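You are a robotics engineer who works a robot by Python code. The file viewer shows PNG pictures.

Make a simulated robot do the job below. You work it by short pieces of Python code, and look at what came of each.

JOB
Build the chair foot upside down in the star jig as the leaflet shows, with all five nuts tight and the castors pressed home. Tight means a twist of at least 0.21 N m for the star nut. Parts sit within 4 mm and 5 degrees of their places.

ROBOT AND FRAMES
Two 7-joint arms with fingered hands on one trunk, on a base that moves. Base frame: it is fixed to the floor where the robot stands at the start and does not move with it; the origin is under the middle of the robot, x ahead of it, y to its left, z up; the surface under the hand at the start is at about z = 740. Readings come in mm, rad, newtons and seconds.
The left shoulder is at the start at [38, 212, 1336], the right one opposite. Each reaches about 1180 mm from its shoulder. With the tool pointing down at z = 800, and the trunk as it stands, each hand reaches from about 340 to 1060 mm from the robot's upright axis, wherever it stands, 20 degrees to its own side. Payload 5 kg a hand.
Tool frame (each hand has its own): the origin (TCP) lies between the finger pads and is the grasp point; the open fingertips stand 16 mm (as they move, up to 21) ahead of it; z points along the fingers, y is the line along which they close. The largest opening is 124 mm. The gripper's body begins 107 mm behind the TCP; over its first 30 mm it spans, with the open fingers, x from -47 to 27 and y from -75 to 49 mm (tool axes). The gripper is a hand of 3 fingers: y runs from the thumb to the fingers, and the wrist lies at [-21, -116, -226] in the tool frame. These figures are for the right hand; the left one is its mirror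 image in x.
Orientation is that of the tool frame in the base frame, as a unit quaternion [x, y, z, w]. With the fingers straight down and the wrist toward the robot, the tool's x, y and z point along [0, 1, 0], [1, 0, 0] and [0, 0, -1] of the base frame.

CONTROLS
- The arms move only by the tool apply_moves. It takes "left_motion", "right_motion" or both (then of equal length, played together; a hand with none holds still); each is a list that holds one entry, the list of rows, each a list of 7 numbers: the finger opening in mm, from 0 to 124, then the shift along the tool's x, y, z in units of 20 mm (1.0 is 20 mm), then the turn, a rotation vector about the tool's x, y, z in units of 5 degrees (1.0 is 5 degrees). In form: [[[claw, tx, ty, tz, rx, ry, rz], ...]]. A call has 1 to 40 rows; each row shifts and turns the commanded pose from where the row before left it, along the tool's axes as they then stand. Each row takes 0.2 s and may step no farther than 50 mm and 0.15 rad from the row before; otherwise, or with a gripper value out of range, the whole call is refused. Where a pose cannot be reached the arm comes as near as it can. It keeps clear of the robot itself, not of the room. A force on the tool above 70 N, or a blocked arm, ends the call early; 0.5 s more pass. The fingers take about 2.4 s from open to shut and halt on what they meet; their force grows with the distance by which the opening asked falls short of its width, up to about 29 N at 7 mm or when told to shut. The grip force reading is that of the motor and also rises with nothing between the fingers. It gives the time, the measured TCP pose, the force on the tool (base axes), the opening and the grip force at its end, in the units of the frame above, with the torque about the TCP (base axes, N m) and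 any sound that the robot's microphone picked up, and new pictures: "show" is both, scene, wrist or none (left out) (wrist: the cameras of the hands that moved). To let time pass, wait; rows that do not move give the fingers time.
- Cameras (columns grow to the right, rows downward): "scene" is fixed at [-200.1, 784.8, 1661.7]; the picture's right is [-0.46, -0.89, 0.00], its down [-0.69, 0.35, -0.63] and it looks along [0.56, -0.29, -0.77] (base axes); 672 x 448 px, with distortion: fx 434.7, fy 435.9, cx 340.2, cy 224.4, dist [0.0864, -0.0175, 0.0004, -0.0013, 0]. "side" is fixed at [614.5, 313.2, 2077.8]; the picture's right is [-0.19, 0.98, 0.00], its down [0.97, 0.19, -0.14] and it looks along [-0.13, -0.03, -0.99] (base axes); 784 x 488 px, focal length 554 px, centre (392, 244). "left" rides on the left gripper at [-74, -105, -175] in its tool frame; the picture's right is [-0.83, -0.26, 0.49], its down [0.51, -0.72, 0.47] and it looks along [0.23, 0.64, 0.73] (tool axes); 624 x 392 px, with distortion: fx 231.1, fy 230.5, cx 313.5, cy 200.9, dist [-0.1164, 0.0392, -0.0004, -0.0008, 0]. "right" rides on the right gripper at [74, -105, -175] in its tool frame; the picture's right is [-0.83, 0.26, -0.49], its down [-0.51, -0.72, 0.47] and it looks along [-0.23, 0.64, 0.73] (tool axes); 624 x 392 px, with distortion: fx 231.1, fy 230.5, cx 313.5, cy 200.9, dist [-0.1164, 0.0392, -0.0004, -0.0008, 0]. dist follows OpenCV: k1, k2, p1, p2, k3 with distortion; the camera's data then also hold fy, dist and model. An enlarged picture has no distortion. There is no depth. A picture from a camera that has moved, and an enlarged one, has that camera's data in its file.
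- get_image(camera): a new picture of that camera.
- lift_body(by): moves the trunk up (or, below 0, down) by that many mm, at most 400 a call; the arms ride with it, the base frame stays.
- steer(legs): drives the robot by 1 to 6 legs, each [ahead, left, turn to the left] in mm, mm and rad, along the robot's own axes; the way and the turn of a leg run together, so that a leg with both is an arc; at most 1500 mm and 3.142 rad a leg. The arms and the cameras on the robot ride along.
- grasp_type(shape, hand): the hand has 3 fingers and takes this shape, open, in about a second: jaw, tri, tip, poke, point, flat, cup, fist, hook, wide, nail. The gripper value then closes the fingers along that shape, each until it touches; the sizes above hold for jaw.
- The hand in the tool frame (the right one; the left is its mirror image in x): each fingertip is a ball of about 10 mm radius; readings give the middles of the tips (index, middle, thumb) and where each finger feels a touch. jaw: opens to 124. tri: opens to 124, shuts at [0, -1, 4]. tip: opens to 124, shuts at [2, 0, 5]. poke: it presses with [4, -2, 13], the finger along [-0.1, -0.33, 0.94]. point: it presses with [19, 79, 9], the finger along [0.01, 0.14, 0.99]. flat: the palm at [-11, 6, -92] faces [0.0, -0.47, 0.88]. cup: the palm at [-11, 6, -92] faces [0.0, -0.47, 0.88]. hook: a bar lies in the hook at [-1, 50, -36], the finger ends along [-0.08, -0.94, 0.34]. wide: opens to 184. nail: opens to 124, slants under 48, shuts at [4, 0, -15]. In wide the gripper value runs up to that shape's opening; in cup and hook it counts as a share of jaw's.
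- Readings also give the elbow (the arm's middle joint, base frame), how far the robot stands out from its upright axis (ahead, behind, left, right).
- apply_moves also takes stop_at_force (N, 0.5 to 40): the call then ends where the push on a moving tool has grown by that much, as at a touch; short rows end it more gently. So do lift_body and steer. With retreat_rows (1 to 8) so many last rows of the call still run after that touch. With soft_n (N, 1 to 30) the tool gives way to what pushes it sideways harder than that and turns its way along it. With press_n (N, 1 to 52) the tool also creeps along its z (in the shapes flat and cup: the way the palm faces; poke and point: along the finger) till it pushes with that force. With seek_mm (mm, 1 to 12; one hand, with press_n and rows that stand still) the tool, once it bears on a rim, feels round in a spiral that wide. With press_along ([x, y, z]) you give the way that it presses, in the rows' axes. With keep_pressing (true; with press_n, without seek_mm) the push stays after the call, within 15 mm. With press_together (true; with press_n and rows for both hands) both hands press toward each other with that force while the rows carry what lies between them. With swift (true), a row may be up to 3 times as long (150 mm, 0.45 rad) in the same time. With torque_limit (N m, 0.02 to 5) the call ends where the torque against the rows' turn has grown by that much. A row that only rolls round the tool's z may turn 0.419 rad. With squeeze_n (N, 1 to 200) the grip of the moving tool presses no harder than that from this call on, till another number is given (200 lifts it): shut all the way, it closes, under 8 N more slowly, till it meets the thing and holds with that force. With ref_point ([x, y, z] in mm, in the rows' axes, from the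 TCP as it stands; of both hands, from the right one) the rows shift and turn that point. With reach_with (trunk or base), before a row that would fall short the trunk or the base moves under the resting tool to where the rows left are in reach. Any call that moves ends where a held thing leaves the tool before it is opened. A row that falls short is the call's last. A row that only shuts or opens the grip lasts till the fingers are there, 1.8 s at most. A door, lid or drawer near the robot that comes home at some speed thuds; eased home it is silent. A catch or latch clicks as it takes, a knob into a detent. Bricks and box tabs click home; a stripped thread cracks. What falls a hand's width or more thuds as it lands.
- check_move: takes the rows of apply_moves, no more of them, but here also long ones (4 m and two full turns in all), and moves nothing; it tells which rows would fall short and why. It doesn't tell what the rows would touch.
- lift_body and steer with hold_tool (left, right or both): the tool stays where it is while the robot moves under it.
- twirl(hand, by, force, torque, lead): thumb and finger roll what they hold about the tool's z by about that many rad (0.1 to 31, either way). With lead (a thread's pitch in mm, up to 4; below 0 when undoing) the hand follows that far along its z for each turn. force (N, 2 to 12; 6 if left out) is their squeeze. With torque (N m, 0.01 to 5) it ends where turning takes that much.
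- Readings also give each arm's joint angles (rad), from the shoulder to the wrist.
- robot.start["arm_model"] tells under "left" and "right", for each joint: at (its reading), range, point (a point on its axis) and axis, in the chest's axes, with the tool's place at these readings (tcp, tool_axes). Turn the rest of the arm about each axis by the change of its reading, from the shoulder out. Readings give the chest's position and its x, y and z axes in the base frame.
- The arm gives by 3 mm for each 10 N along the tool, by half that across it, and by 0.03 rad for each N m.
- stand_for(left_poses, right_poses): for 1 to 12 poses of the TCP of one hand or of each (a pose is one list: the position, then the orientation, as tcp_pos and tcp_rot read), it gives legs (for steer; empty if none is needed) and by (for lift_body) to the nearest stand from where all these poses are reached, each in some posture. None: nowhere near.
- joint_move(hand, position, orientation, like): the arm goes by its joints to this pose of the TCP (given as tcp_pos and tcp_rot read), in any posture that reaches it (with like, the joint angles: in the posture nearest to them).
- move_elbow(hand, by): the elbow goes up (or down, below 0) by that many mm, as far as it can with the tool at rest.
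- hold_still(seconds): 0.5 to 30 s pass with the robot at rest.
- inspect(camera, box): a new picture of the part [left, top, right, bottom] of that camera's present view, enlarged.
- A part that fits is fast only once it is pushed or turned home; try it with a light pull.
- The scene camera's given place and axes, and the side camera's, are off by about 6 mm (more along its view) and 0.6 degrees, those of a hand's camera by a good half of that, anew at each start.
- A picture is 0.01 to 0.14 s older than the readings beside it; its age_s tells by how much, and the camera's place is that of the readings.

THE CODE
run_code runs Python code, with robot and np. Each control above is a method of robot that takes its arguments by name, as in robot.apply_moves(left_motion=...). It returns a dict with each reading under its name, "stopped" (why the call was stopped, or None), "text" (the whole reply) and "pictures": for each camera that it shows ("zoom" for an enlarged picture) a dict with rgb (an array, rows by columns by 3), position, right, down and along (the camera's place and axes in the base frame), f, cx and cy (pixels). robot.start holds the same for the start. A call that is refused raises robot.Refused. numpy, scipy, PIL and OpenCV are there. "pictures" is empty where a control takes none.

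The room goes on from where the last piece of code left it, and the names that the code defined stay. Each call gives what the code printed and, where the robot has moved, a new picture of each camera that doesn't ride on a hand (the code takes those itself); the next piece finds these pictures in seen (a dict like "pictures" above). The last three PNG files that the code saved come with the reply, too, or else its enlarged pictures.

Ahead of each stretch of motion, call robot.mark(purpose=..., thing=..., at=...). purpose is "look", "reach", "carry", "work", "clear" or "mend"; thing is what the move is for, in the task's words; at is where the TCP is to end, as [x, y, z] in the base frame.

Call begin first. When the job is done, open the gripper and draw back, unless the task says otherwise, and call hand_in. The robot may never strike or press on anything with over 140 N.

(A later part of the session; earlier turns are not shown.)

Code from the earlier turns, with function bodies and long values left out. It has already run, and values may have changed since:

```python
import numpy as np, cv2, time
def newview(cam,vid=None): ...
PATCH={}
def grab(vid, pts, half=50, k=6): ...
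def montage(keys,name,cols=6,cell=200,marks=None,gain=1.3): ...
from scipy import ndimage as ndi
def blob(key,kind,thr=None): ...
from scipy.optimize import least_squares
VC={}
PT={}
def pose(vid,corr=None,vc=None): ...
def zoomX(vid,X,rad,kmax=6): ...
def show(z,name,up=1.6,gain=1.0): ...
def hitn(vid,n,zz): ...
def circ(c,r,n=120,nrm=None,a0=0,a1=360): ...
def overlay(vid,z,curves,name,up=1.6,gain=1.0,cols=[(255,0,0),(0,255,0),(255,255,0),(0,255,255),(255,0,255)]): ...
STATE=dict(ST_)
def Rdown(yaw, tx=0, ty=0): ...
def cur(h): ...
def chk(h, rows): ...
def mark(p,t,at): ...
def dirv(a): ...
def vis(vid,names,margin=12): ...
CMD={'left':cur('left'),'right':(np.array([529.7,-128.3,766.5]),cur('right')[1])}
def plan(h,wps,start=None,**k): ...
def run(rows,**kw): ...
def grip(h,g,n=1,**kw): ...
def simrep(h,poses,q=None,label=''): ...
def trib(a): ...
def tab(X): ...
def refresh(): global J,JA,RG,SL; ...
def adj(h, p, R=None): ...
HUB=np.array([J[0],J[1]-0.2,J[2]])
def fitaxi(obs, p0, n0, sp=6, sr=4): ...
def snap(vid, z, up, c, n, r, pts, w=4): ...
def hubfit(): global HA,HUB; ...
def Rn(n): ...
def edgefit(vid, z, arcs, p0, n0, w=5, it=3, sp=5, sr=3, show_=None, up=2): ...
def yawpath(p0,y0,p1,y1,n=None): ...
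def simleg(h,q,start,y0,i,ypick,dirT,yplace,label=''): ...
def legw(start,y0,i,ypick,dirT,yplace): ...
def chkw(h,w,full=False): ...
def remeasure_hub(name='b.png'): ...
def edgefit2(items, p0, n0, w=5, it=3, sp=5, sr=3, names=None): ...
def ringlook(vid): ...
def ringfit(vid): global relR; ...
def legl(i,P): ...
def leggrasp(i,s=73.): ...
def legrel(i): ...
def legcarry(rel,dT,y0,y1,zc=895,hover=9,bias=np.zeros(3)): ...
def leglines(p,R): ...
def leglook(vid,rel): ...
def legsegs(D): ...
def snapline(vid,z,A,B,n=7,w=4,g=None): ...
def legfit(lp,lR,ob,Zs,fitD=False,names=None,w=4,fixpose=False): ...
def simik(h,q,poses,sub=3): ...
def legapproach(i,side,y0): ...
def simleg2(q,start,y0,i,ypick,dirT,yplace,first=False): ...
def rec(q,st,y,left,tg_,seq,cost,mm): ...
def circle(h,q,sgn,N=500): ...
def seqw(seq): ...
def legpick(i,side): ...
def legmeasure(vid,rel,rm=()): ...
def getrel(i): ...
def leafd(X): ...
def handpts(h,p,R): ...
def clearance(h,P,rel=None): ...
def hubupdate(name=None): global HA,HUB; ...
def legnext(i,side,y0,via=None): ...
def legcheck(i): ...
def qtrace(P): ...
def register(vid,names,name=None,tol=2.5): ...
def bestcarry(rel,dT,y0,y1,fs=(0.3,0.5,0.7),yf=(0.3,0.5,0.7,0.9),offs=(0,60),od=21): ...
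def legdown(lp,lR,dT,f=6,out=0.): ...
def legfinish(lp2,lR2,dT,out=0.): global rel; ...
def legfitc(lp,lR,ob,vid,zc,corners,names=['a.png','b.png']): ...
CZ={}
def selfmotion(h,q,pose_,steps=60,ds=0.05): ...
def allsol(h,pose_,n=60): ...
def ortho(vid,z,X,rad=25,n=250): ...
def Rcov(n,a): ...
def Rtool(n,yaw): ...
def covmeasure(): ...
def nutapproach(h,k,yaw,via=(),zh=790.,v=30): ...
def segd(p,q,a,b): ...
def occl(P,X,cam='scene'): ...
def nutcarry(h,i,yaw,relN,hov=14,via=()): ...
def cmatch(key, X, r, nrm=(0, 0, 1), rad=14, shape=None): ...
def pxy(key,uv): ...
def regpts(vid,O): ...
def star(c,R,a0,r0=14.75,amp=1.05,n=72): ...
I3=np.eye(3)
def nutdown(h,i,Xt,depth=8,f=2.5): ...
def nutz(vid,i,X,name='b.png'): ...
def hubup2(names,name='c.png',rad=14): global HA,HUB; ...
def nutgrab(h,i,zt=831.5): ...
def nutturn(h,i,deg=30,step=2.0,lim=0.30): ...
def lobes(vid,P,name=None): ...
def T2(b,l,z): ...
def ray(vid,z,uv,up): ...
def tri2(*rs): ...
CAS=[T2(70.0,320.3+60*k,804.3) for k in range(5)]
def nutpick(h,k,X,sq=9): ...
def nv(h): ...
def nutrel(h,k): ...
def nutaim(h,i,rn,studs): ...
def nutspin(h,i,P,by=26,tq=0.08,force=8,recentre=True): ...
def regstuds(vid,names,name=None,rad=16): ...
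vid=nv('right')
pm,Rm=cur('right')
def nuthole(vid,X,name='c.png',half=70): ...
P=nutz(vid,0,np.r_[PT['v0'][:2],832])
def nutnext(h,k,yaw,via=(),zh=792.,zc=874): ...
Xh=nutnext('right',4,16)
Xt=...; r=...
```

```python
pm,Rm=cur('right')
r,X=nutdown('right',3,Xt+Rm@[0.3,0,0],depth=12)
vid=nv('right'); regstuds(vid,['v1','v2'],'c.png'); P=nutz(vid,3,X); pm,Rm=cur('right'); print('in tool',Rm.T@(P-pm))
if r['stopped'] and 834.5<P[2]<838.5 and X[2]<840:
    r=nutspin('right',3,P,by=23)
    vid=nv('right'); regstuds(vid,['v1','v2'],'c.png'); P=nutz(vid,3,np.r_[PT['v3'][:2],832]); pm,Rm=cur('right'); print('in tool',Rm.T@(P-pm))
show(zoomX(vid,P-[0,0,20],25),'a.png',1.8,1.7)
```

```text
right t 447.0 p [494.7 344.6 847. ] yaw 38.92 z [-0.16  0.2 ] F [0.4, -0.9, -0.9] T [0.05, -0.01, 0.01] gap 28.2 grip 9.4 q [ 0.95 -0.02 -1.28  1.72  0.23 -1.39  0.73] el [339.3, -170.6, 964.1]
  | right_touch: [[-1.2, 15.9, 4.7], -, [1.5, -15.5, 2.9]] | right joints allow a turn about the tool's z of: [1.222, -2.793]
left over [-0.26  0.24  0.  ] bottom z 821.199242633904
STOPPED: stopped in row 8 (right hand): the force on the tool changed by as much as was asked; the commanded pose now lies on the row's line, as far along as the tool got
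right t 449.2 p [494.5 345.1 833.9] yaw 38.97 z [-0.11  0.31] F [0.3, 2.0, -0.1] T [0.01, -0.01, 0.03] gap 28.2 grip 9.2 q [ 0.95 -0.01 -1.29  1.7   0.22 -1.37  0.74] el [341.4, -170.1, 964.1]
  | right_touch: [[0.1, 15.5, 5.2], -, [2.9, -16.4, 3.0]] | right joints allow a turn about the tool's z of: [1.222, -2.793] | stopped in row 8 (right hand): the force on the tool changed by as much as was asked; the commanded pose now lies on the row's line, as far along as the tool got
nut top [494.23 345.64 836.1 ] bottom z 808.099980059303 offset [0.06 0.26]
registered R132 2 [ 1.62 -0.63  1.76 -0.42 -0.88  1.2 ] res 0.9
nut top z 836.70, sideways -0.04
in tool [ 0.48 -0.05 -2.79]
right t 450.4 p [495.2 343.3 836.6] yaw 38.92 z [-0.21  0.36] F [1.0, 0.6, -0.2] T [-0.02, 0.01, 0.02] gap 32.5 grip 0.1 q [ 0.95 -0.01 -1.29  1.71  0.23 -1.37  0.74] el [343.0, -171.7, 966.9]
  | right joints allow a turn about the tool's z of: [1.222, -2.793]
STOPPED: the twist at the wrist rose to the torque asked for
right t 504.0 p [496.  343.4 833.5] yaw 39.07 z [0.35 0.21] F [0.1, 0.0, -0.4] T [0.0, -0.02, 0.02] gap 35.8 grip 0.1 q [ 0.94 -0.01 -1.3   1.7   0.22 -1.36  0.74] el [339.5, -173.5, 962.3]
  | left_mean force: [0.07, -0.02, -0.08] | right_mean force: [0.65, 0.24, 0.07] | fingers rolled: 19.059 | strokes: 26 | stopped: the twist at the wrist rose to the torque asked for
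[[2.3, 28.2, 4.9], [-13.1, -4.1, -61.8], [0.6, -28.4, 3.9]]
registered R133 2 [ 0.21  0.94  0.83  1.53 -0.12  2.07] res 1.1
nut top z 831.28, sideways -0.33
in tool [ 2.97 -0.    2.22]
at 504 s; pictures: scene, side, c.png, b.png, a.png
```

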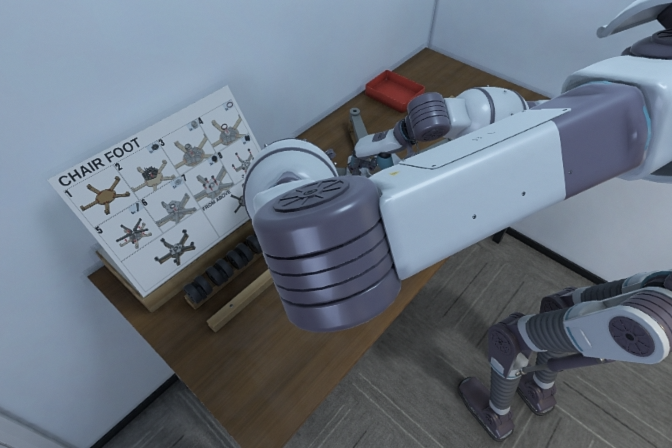

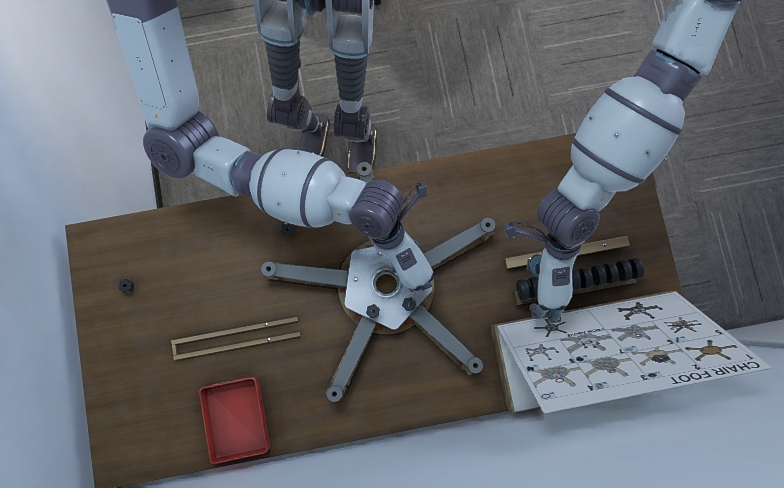

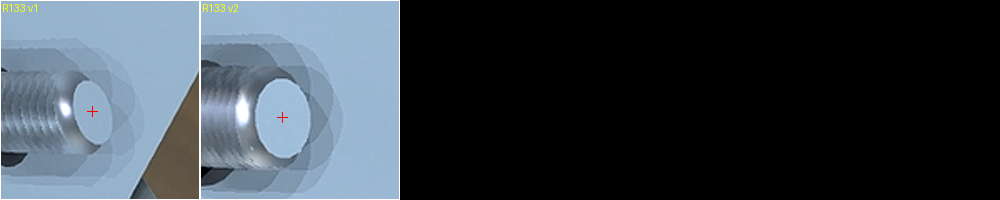

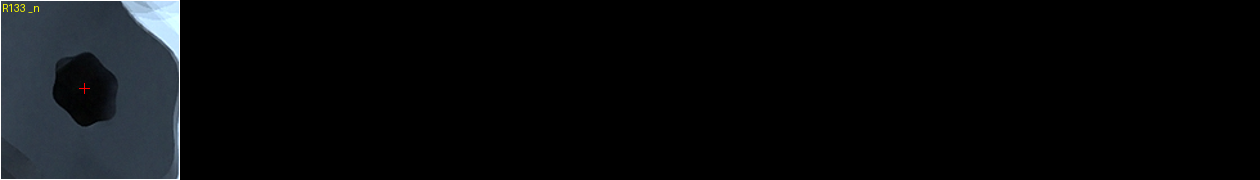

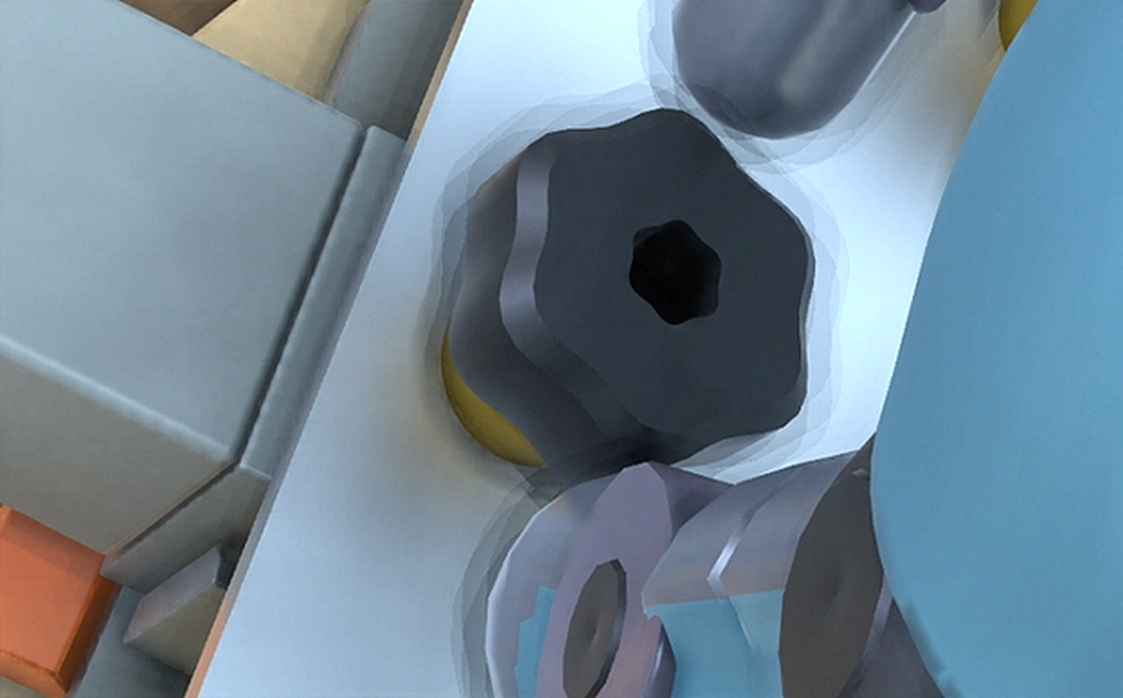

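```python
Xh=nutnext('right',2,30)
def hubup3(nuts,studs,name='c.png'):
    global HUB,HA
    newview('side'); V={}; MK={}; KK=[]
    for i in range(5):
        if i not in nuts and i not in studs: continue
        X=PT['v%d'%i]+[0,0,13.5 if i in nuts else 0]; PT['_%d'%i]=X; k=grab('side',vis('side',['_%d'%i]),half=60)[0]; PT.pop('_%d'%i); KK.append(k)
        if i in nuts:
            best=max([cmatch(k,X,0,rad=0,shape=star(X,I3,0))+(0,)][:1],key=lambda s:s[1])
            a=cv2.GaussianBlur(PATCH[k]['im'].astype(np.float32)[...,2],(0,0),0.7); m=ndi.binary_fill_holes(ndi.binary_opening(a<0.5*np.percentile(a,85),iterations=2)); lab,n=ndi.label(m); m=lab==lab[60,60]
            yy,xx=np.mgrid[:120,:120]; uv0=np.array([xx[m].mean(),yy[m].mean()]); X0=hitn('side',pxy(k,uv0),831.5)
            uv,s,a0=max([cmatch(k,X0,0,rad=3,shape=star(X0,I3,a0,13.3,0.95))+(a0,) for a0 in range(0,60,4)],key=lambda s:s[1])
            X0=hitn('side',pxy(k,uv),831.5); uv,s,a0=max([cmatch(k,X0,0,rad=0,shape=star(X0,I3,a,13.3,0.95))+(a,) for a in np.arange(a0-3,a0+3.1,1)],key=lambda s:s[1]); LOB[i]=a0
        else: uv,s=cmatch(k,X,2.85,rad=18)
        MK[k]=uv; V[i]=hitn('side',pxy(k,uv),X[2])
    montage(KK,name,cols=5,cell=240,marks=MK,gain=1.0)
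    s=least_squares(lambda x:np.concatenate([(np.r_[x[:2],0]+70.04*dirv(x[2]-72-72*i)-V[i])[:2] for i in V]),[*HUB[:2],HA])
    print('hub',s.x,'res',np.abs(s.fun).max().round(2),'was',HUB,HA,'lobes',LOB)
    if np.abs(s.fun).max()<0.4:
        HUB=np.r_[s.x[:2],752.]; HA=s.x[2]
        for i in range(5): PT['v%d'%i]=HUB+70.04*dirv(HA-72-72*i)+[0,0,66]
LOB={}
hubup3([0,3,4],[1,2])
```

```text
right t 504.5 p [496.  343.4 833.4] yaw 39.07 z [0.35 0.21] F [-0.3, 0.1, 0.1] T [-0.01, 0.04, 0.03] gap 43.4 grip 0.1 q [ 0.94 -0.01 -1.3   1.7   0.22 -1.36  0.74] el [339.5, -173.5, 962.3]
  | left_mean force: [-0.11, 0.12, 0.11] | right_mean force: [-0.03, -0.06, -0.32] | right joints allow a turn about the tool's z of: [1.396, -2.793]
every row is in reach (131, 'side', 6, 9)
 side wall: elbow 206 wrist 550; back wall wrist 486; elbow zmin 959; joint margin 0.23 (j4); err 0.0 end q [ 0.73  0.61 -1.19  2.2   0.18 -1.28  0.81] elbow [ 226. -460.  970.]
right t 507.4 p [450.8  34.8 792.1] yaw 30.51 z [-0.17 -0.3 ] F [0.0, -0.9, -0.2] T [-0.01, 0.03, -0.04] gap 45.0 grip 0.1 q [ 0.72  0.61 -1.18  2.2   0.19 -1.28  0.8 ] el [224.9, -460.9, 968.9]
  | right joints allow a turn about the tool's z of: [1.571, -4.363]
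[[1.0, 32.2, 4.9], [-13.2, -3.9, -56.8], [0.1, -33.8, 3.9]]
by hand cam [ 1.53  0.4  23.89] by side [ 1.56  0.52 23.92]
hub [537.3  294.17  57.7 ] res 3.97 was [538.51 291.16 752.  ] 57.271376756491065 lobes {0: np.float64(25.0), 3: np.float64(50.0), 4: np.float64(28.0)}
at 507 s; pictures: scene, side, b.png, c.png
```

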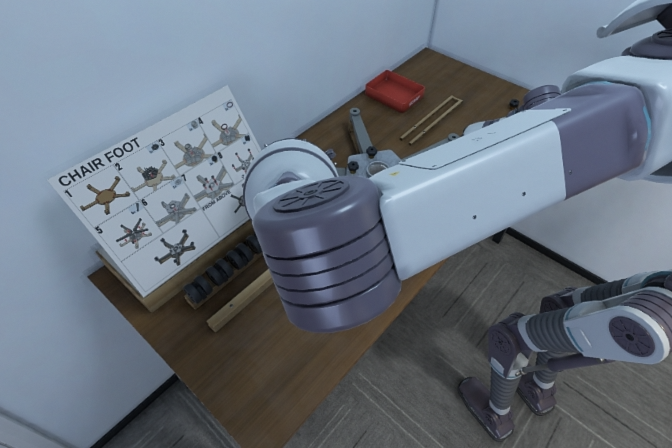

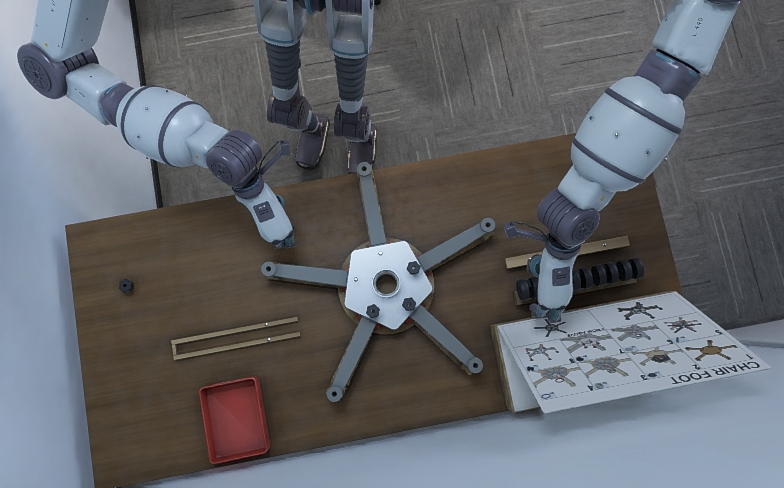

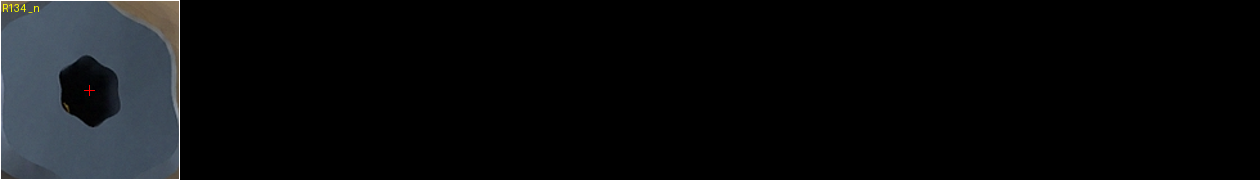

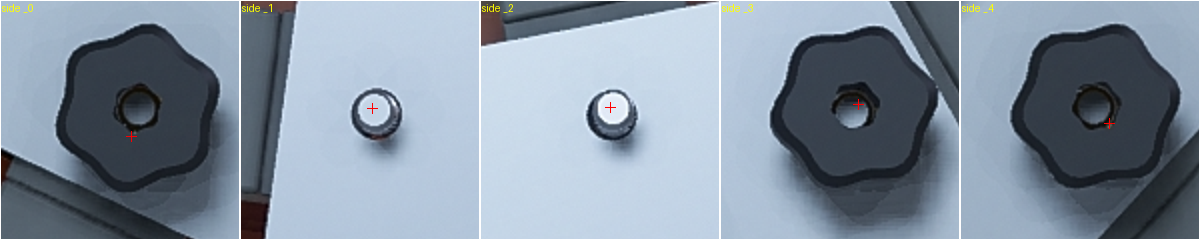

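```python
def legtips(idx=range(5),name='a.png'):
    out={}; KK=[]; MK={}
    for i in idx:
        X=np.r_[(HUB+270*dirv(HA-72-72*i))[:2],817.2]; PT['_t%d'%i]=X; k=grab('side',vis('side',['_t%d'%i]),half=64)[0]; PT.pop('_t%d'%i); KK.append(k)
        uv,s=cmatch(k,X,16.3,rad=16); X0=hitn('side',pxy(k,uv),817.2); uv,s2=cmatch(k,X0,6.4,rad=3); MK[k]=uv; out[i]=hitn('side',pxy(k,uv),817.2)
    montage(KK,name,cols=5,cell=240,marks=MK,gain=1.3); return out
def sethub(x):
    global HUB,HA
    HUB=np.r_[x[:2],752.]; HA=x[2]
    for i in range(5): PT['v%d'%i]=HUB+70.04*dirv(HA-72-72*i)+[0,0,66]
def hubup3(nuts,studs,name='c.png',tips_=range(5)):
    newview('side'); was=(HUB.copy(),HA)
    if len(tips_)>=2:
        TP=legtips(tips_); s=least_squares(lambda x:np.concatenate([(np.r_[x[:2],0]+270*dirv(x[2]-72-72*i)-TP[i])[:2] for i in TP]),[*HUB[:2],HA],loss='soft_l1'); print('by tips',s.x,np.abs(s.fun).max().round(1)); sethub(s.x)
    V={}; MK={}; KK=[]
    for i in range(5):
        if i not in nuts and i not in studs: continue
        X=PT['v%d'%i]+[0,0,13.5 if i in nuts else 0]; PT['_%d'%i]=X; k=grab('side',vis('side',['_%d'%i]),half=60)[0]; PT.pop('_%d'%i); KK.append(k)
        if i in nuts:
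            uv,s,a0=max([cmatch(k,X,0,rad=5,shape=star(X,I3,a0,13.3,0.95))+(a0,) for a0 in range(0,60,5)],key=lambda s:s[1])
            X0=hitn('side',pxy(k,uv),831.5); uv,s,a0=max([cmatch(k,X0,0,rad=0,shape=star(X0,I3,a,13.3,0.95))+(a,) for a in np.arange(a0-3,a0+3.1,1)],key=lambda s:s[1]); LOB[i]=float(a0)
        else: uv,s=cmatch(k,X,2.85,rad=8)
        MK[k]=uv; V[i]=hitn('side',pxy(k,uv),X[2])
    montage(KK,name,cols=5,cell=240,marks=MK,gain=1.0)
    s=least_squares(lambda x:np.concatenate([(np.r_[x[:2],0]+70.04*dirv(x[2]-72-72*i)-V[i])[:2] for i in V]),[*HUB[:2],HA])
    print('hub',s.x,'res',np.abs(s.fun).max().round(2),'was',was,'lobes',LOB)
    if np.abs(s.fun).max()<0.45: sethub(s.x)
hubup3([0,3,4],[1,2])
```

```text
by tips [534.84 293.49  57.98] 1.6
hub [535.35 293.5   57.86] res 0.47 was (array([538.51, 291.16, 752.  ]), np.float64(57.271376756491065)) lobes {0: 0.0, 3: 50.0, 4: 50.0}
at 507 s; pictures: a.png, c.png
```

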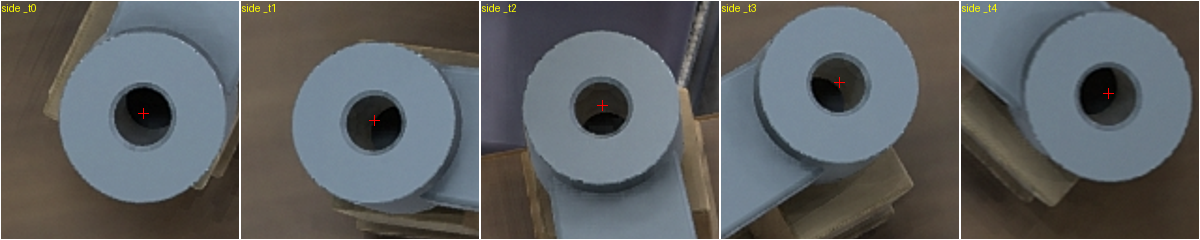

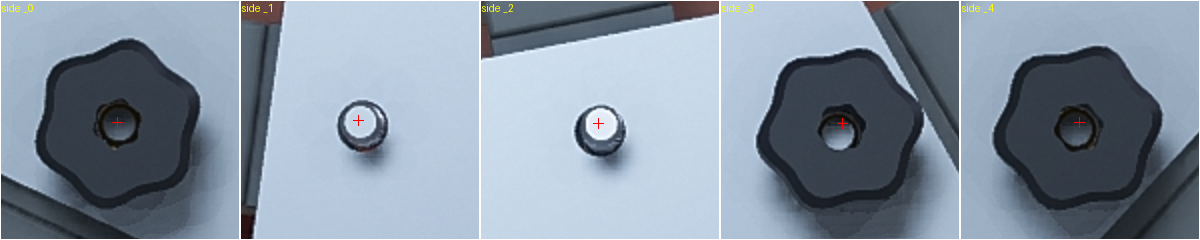

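```python
sethub([535.35,293.5,57.86])
r=nutpick('right',2,(Xh+PT['n2'])/2)
if r is not None:
    rn,_=nutrel('right',2)
    r=nutcarry('right',2,70,rn,hov=19)
    if r is not None and not r['stopped']: Xt=nutaim('right',2,rn,['v1','v2'])
```

```text
right t 508.9 p [450.9  35.7 766.7] yaw 30.51 z [-0.17 -0.3 ] F [-0.4, -0.8, 0.5] T [0.0, 0.02, -0.01] gap 45.4 grip 0.2 q [ 0.7   0.61 -1.2   2.15  0.16 -1.24  0.81] el [217.8, -458.1, 965.5]
  | right joints allow a turn about the tool's z of: [1.571, -4.538]
right t 510.6 p [450.8  35.7 766.7] yaw 30.51 z [-0.17 -0.3 ] F [0.6, 1.7, 0.7] T [-0.02, -0.01, -0.04] gap 30.2 grip 9.6 q [ 0.7   0.61 -1.2   2.15  0.16 -1.24  0.81] el [218.1, -459.5, 965.7]
  | left_mean force: [-0.2, -0.27, 0.07] | right_mean force: [0.15, -0.18, 0.19] | right_touch: [[-0.2, 16.0, 3.1], -, [3.1, -12.8, 3.2]] | right joints allow a turn about the tool's z of: [1.571, -4.538]
[[2.2, 23.6, 3.6], [-13.1, -4.0, -64.5], [-0.2, -21.1, 2.9]] nut in tool [ 0.69 -0.13 -1.49]
by hand cam [-2.29  1.31 -1.5 ] by side [ 0.71 -0.07 -1.47]
every row is in reach (134, 'side', 6, 2)
 side wall: elbow 209 wrist 551; back wall wrist 495; elbow zmin 967; joint margin 0.25 (j4); err 0.0 end q [ 1.06  0.21 -1.31  1.88  0.67 -1.2   0.25] elbow [ 377. -277. 1001.]
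right t 513.4 p [465.8 269.  862.8] yaw 69.96 z [-0.36 -0.05] F [0.1, 0.2, -1.0] T [0.03, 0.01, -0.03] gap 30.2 grip 9.4 q [ 1.05  0.2  -1.3   1.88  0.67 -1.2   0.25] el [375.4, -275.3, 997.0]
  | right_touch: [[0.5, 16.5, 3.1], -, [2.7, -13.0, 3.2]] | right joints allow a turn about the tool's z of: [1.92, -3.491]
registered R136 2 [-1.11  0.97 -0.28  2.28  1.03  5.61] res 0.7
nut top [470.26 269.39 864.28] off stud [-0.08  1.97 46.28] in tool [-4.05  1.89 -1.51]
at 513 s; pictures: scene, side, c.png, b.png, a.png
```

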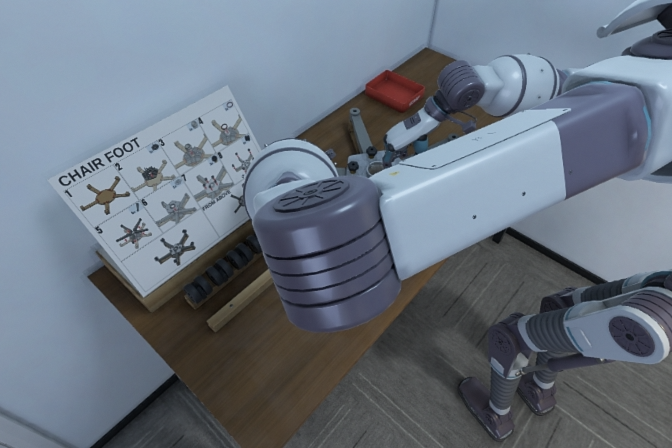

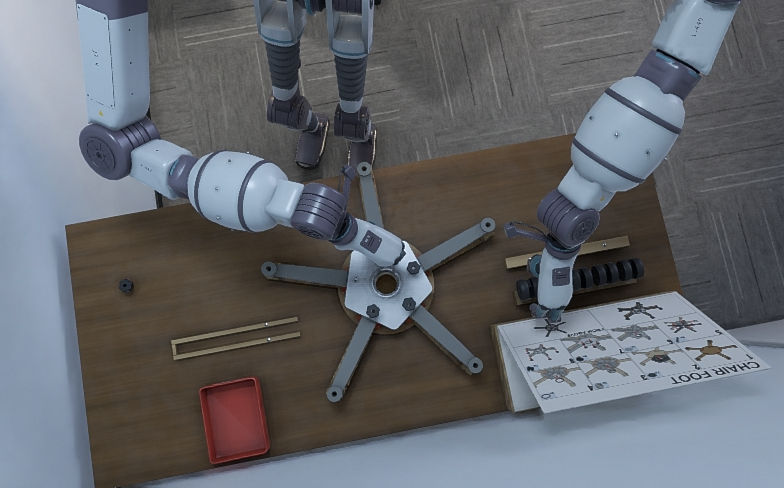

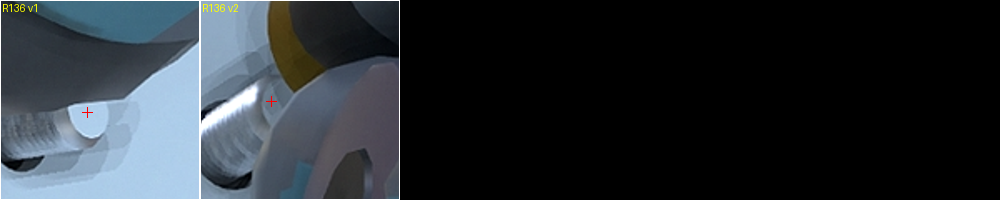

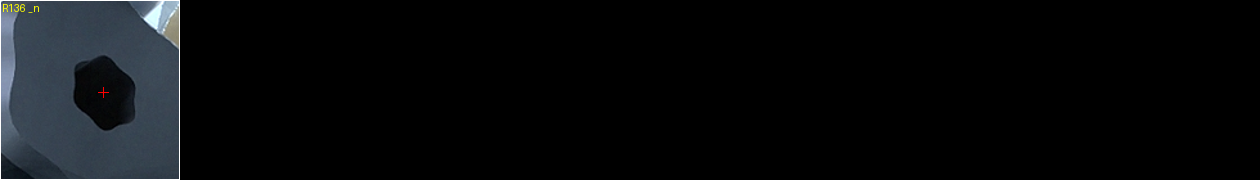

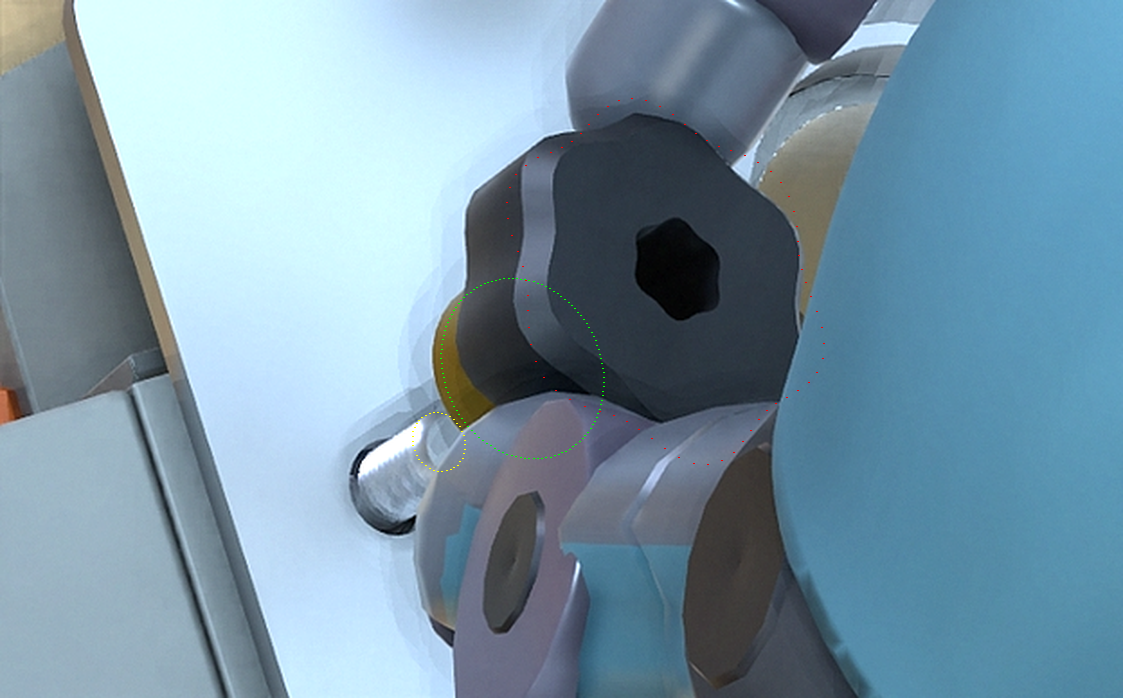

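```python
vid='R136'; VC.pop(vid,None)
TP=legtips()
for i in range(5): PT['T%d'%i]=TP[i]; PT['w%d'%i]=PT['v%d'%i]+[0,0,13.5]
print(vis(vid,['T%d'%i for i in range(5)]+['w3','w4','w0','s0','s1']))
z=zoomX(vid,PT['v2'],200); overlay(vid,z,[circ(PT['T%d'%i],6.4,40) for i in (2,3)]+[circ(PT['v%d'%i],2.85,40) for i in (1,2)]+[circ(PT['w3'],15,40)],'b.png',1.9,1.0)
K=grab(vid,vis(vid,['T2','T3','w3','v1','v2']),half=70); montage(K,'c.png',cols=5,cell=250,marks={k:np.array([69.5,69.5]) for k in K})
```

```text
{'T0': array([478.27, 305.06]), 'T3': array([227.53,  89.58]), 'T4': array([391.27, 149.07]), 'w3': array([319.39, 197.15]), 'w4': array([370.85, 207.56]), 'w0': array([398.45, 264.24]), 's0': array([171.21, 311.27]), 's1': array([248.84, 160.78])}
at 513 s; pictures: a.png, b.png, c.png
```

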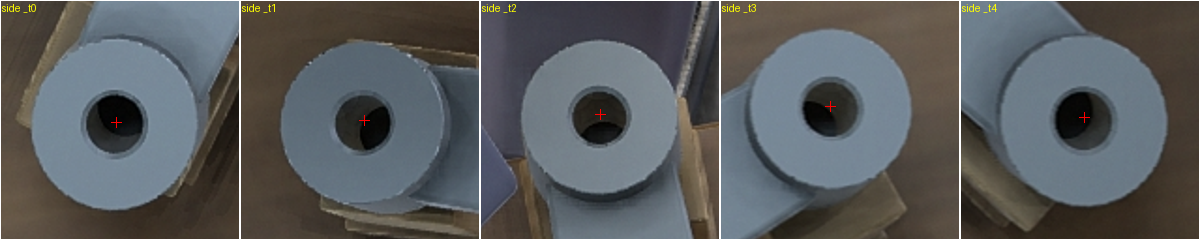

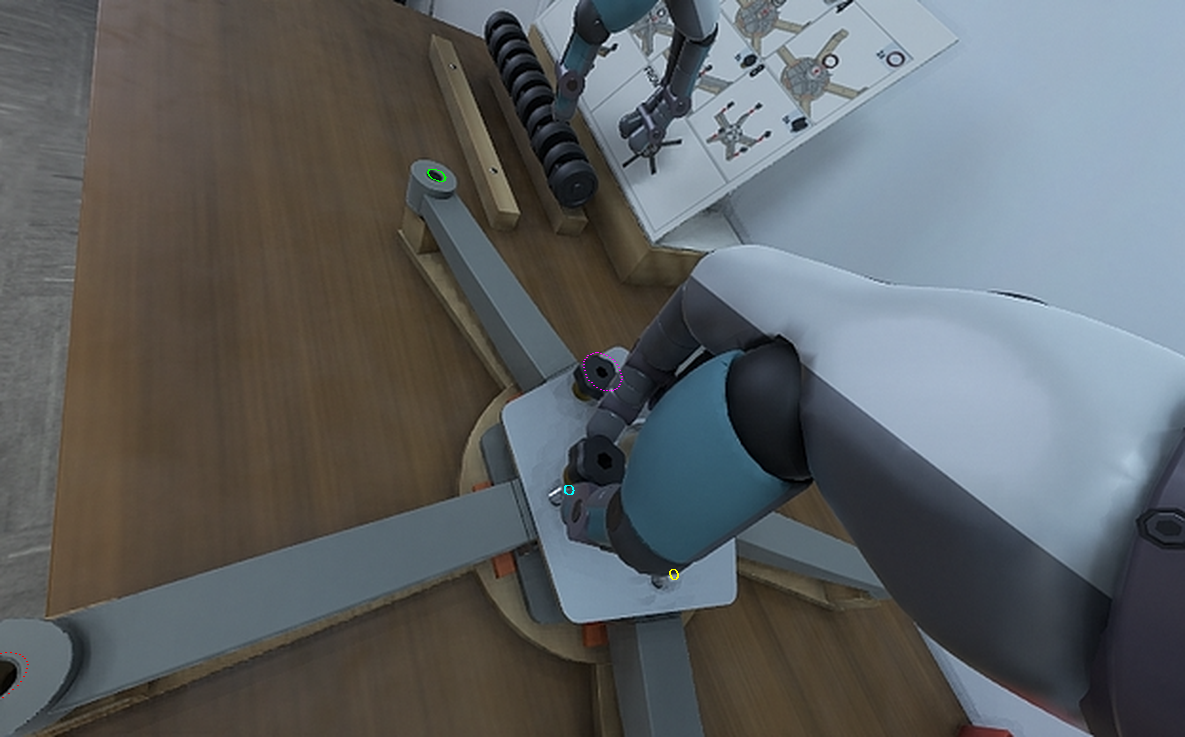

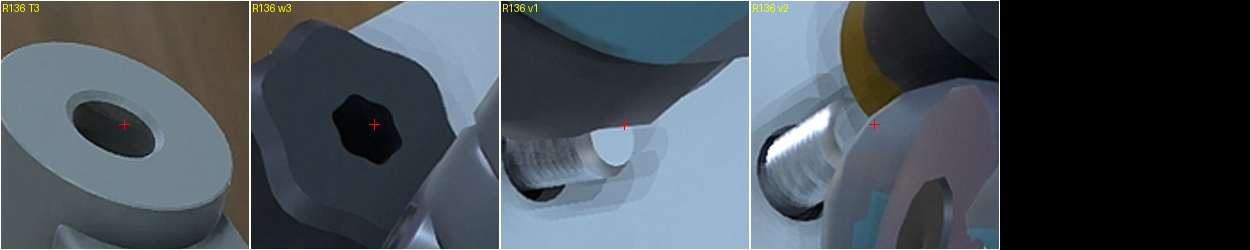

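```python
def mxy(k,u,v,cell): s=cell/PATCH[k]['im'].shape[0]; return pxy(k,np.array([(u+0.5)/s-0.5,(v+0.5)/s-0.5]))
O=[(PT['T3'],mxy((vid,'T3'),114,124,250)),(PT['w3'],mxy((vid,'w3'),117,129.5,250)),(PT['v1'],mxy((vid,'v1'),111.5,143,250))]
K2=grab(vid,vis(vid,['s0','s1']),half=50)
for k in K2:
    uv=blob(k,'screw')
    if uv is not None: O.append((PT[k[1]],pxy(k,uv)))
regpts(vid,O)
pm,Rm=cur('right'); Xn=pm+Rm@rn; xy=nuthole(vid,Xn,'b.png'); Xt=hitn(vid,xy,Xn[2]); S=PT['v2']; print('off stud',Xt-S,'in tool',Rm.T@(Xt-pm))
z=zoomX(vid,Xt-[0,0,20],25); la=lobes(vid,Xt); print(la)
overlay(vid,z,[star(Xt-[0,0,1.5],I3,la),circ(Xt-[0,0,28],8.4),circ(S,2.85,40),star(Xt-[0,0,13],I3,la),circ(S-[0,0,14.4],5,40)],'a.png',1.8,1.7)
CZ['R136',0]=zoomX(vid,CAS[0]-[0,0,15],45); show(CZ['R136',0],'c.png',1.8,2.0)
```

```text
registered R136 3 [ 1.81  0.84 -1.26  0.83 -0.32  1.84] res 4.7
off stud [-1.59  2.99 46.28] in tool [-2.29  2.33 -1.5 ]
24.49976290080275
at 513 s; pictures: b.png, a.png, c.png
```

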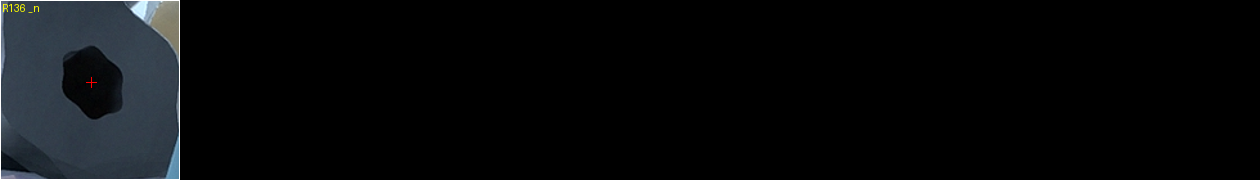

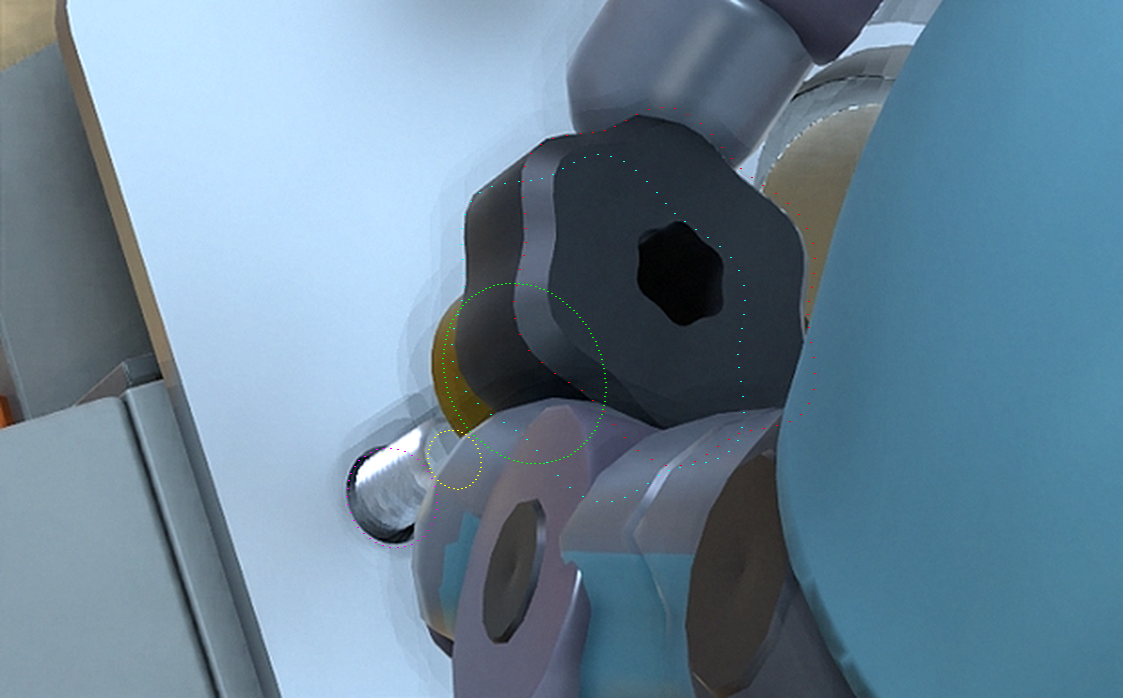

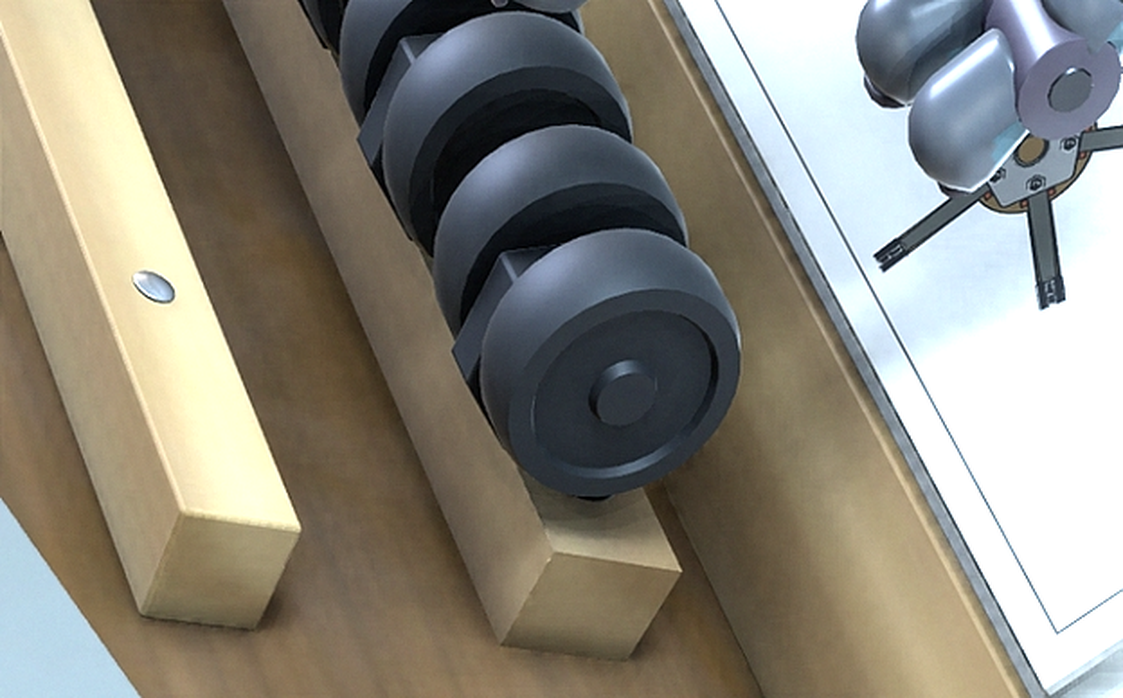

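```python
r,X=nutdown('right',2,S+[-1.9,2.5,46.28],depth=12)
vid=nv('right')
def regmix(vid,names,name='c.png'):
    VC.pop(vid,None); K=grab(vid,vis(vid,names),half=70); M={}
    for k in K:
        n=k[1]; X=PT[n]
        if n[0]=='v': M[k]=cmatch(k,X,2.85,rad=16)[0]
        elif n[0]=='T': M[k]=cmatch(k,X,6.4,rad=16)[0]
        elif n[0]=='w': M[k]=cmatch(k,X,0,rad=16,shape=star(X,I3,LOB[int(n[1])],4.3,0.32))[0]
    montage(K,name,cols=6,cell=200,marks=M,gain=1.6); regpts(vid,[(PT[k[1]],pxy(k,M[k])) for k in M])
regmix(vid,['T3','w3','v1']); P=nutz(vid,2,X); pm,Rm=cur('right'); print('in tool',Rm.T@(P-pm))
z=zoomX(vid,P-[0,0,20],25); overlay(vid,z,[star(P-[0,0,1.5],I3,lobes(vid,P)),circ(P-[0,0,28],8.4)],'a.png',1.8,1.7)
```

```text
right t 514.3 p [468.1 265.2 847.9] yaw 69.96 z [-0.34  0.06] F [-0.7, 0.6, 0.7] T [0.01, 0.0, 0.04] gap 30.2 grip 8.8 q [ 1.03  0.21 -1.31  1.86  0.66 -1.18  0.24] el [369.4, -279.7, 994.6]
  | right_touch: [[0.7, 15.4, 4.2], -, [2.2, -12.9, 3.0]] | right joints allow a turn about the tool's z of: [1.92, -3.491]
left over [-0.4  1.3  0. ] bottom z 821.3827314635384
STOPPED: stopped in row 8 (right hand): the force on the tool changed by as much as was asked; the commanded pose now lies on the row's line, as far along as the tool got
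right t 516.6 p [469.2 267.1 834.8] yaw 69.96 z [-0.32  0.17] F [0.7, 1.0, 1.5] T [0.02, -0.02, 0.02] gap 30.5 grip 8.8 q [ 1.02  0.21 -1.31  1.84  0.65 -1.16  0.23] el [362.6, -278.5, 986.8]
  | right_touch: [[-0.3, 16.6, 3.8], -, [1.8, -13.2, 3.1]] | right joints allow a turn about the tool's z of: [1.92, -3.316] | stopped in row 8 (right hand): the force on the tool changed by as much as was asked; the commanded pose now lies on the row's line, as far along as the tool got
nut top [471.85 268.02 836.29] bottom z 808.2854569699098 offset [1.5  0.59]
registered R137 3 [-1.38 -0.3  -2.28 -0.04  0.14  0.56] res 2.5
nut top z 836.92, sideways -0.17
in tool [-0.82  0.79 -2.13]
at 517 s; pictures: scene, side, c.png, b.png, a.png
```

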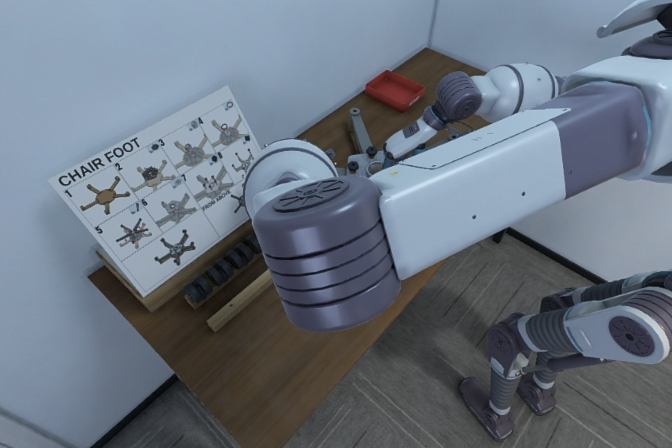

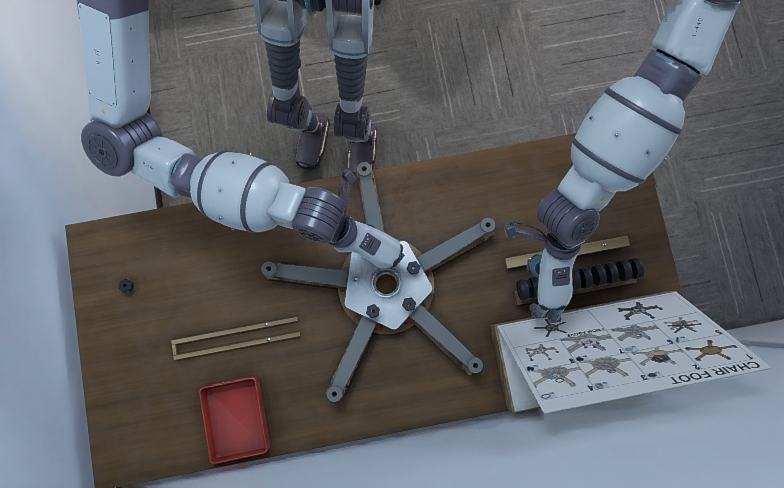

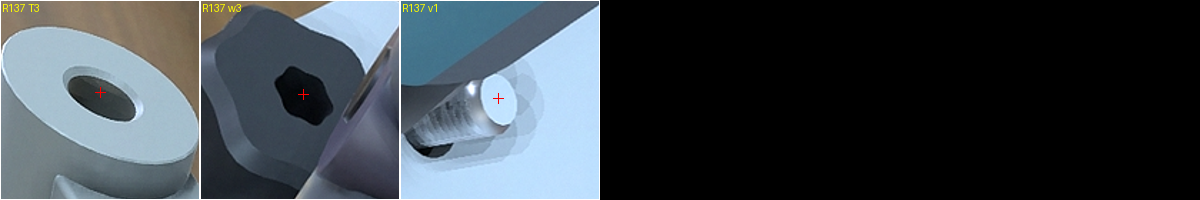

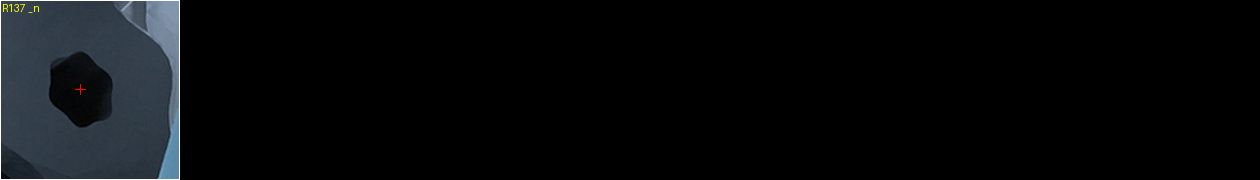

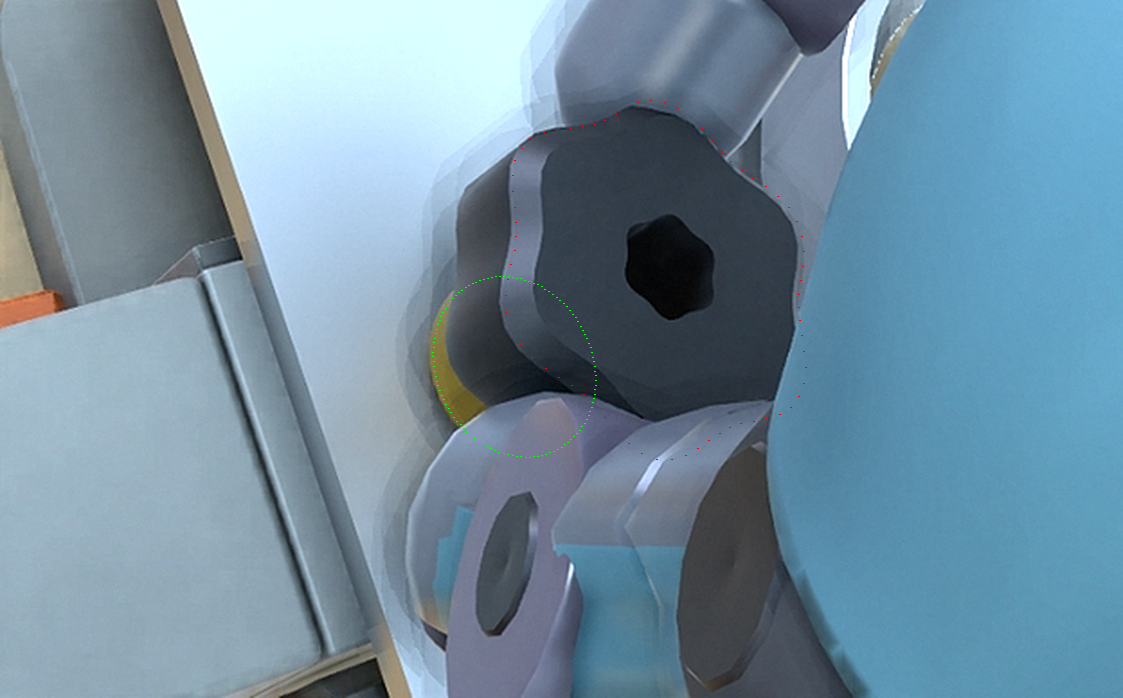

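```python
r=nutspin('right',2,P,by=23,recentre=False)
hubup3([0,3,4],[1],tips_=[0,2,3,4])
TP=legtips([0,2,3,4])
for i in TP: PT['T%d'%i]=TP[i]
for i in range(5): PT['w%d'%i]=PT['v%d'%i]+[0,0,13.5]
vid=nv('right'); regmix(vid,['T3','w3','v1']); P=nutz(vid,2,PT['w2']); pm,Rm=cur('right'); print('in tool',Rm.T@(P-pm))
show(zoomX(vid,P-[0,0,20],25),'a.png',1.8,1.7)
```

```text
STOPPED: the twist at the wrist rose to the torque asked for
right t 566.2 p [467.3 266.  830.7] yaw 69.96 z [-0.45  0.08] F [0.6, 0.0, -1.1] T [0.01, -0.02, 0.02] gap 37.5 grip 0.1 q [ 1.02  0.21 -1.31  1.84  0.65 -1.15  0.22] el [362.3, -279.0, 986.8]
  | fingers rolled: 18.396 | strokes: 25 | stopped: the twist at the wrist rose to the torque asked for
[[2.0, 28.1, 4.0], [-12.5, -4.0, -62.1], [-0.2, -25.7, 3.2]]
by tips [534.77 293.16  57.96] 1.5
hub [535.5  293.56  57.58] res 0.5 was (array([535.35, 293.5 , 752.  ]), 57.86) lobes {0: 0.0, 3: 50.0, 4: 50.0}
registered R138 3 [-0.98  0.49  0.91  0.31  0.46  1.22] res 5.2
nut top z 832.49, sideways -0.32
in tool [-1.76  1.95 -1.8 ]
at 566 s; pictures: scene, side, c.png, b.png, a.png
```

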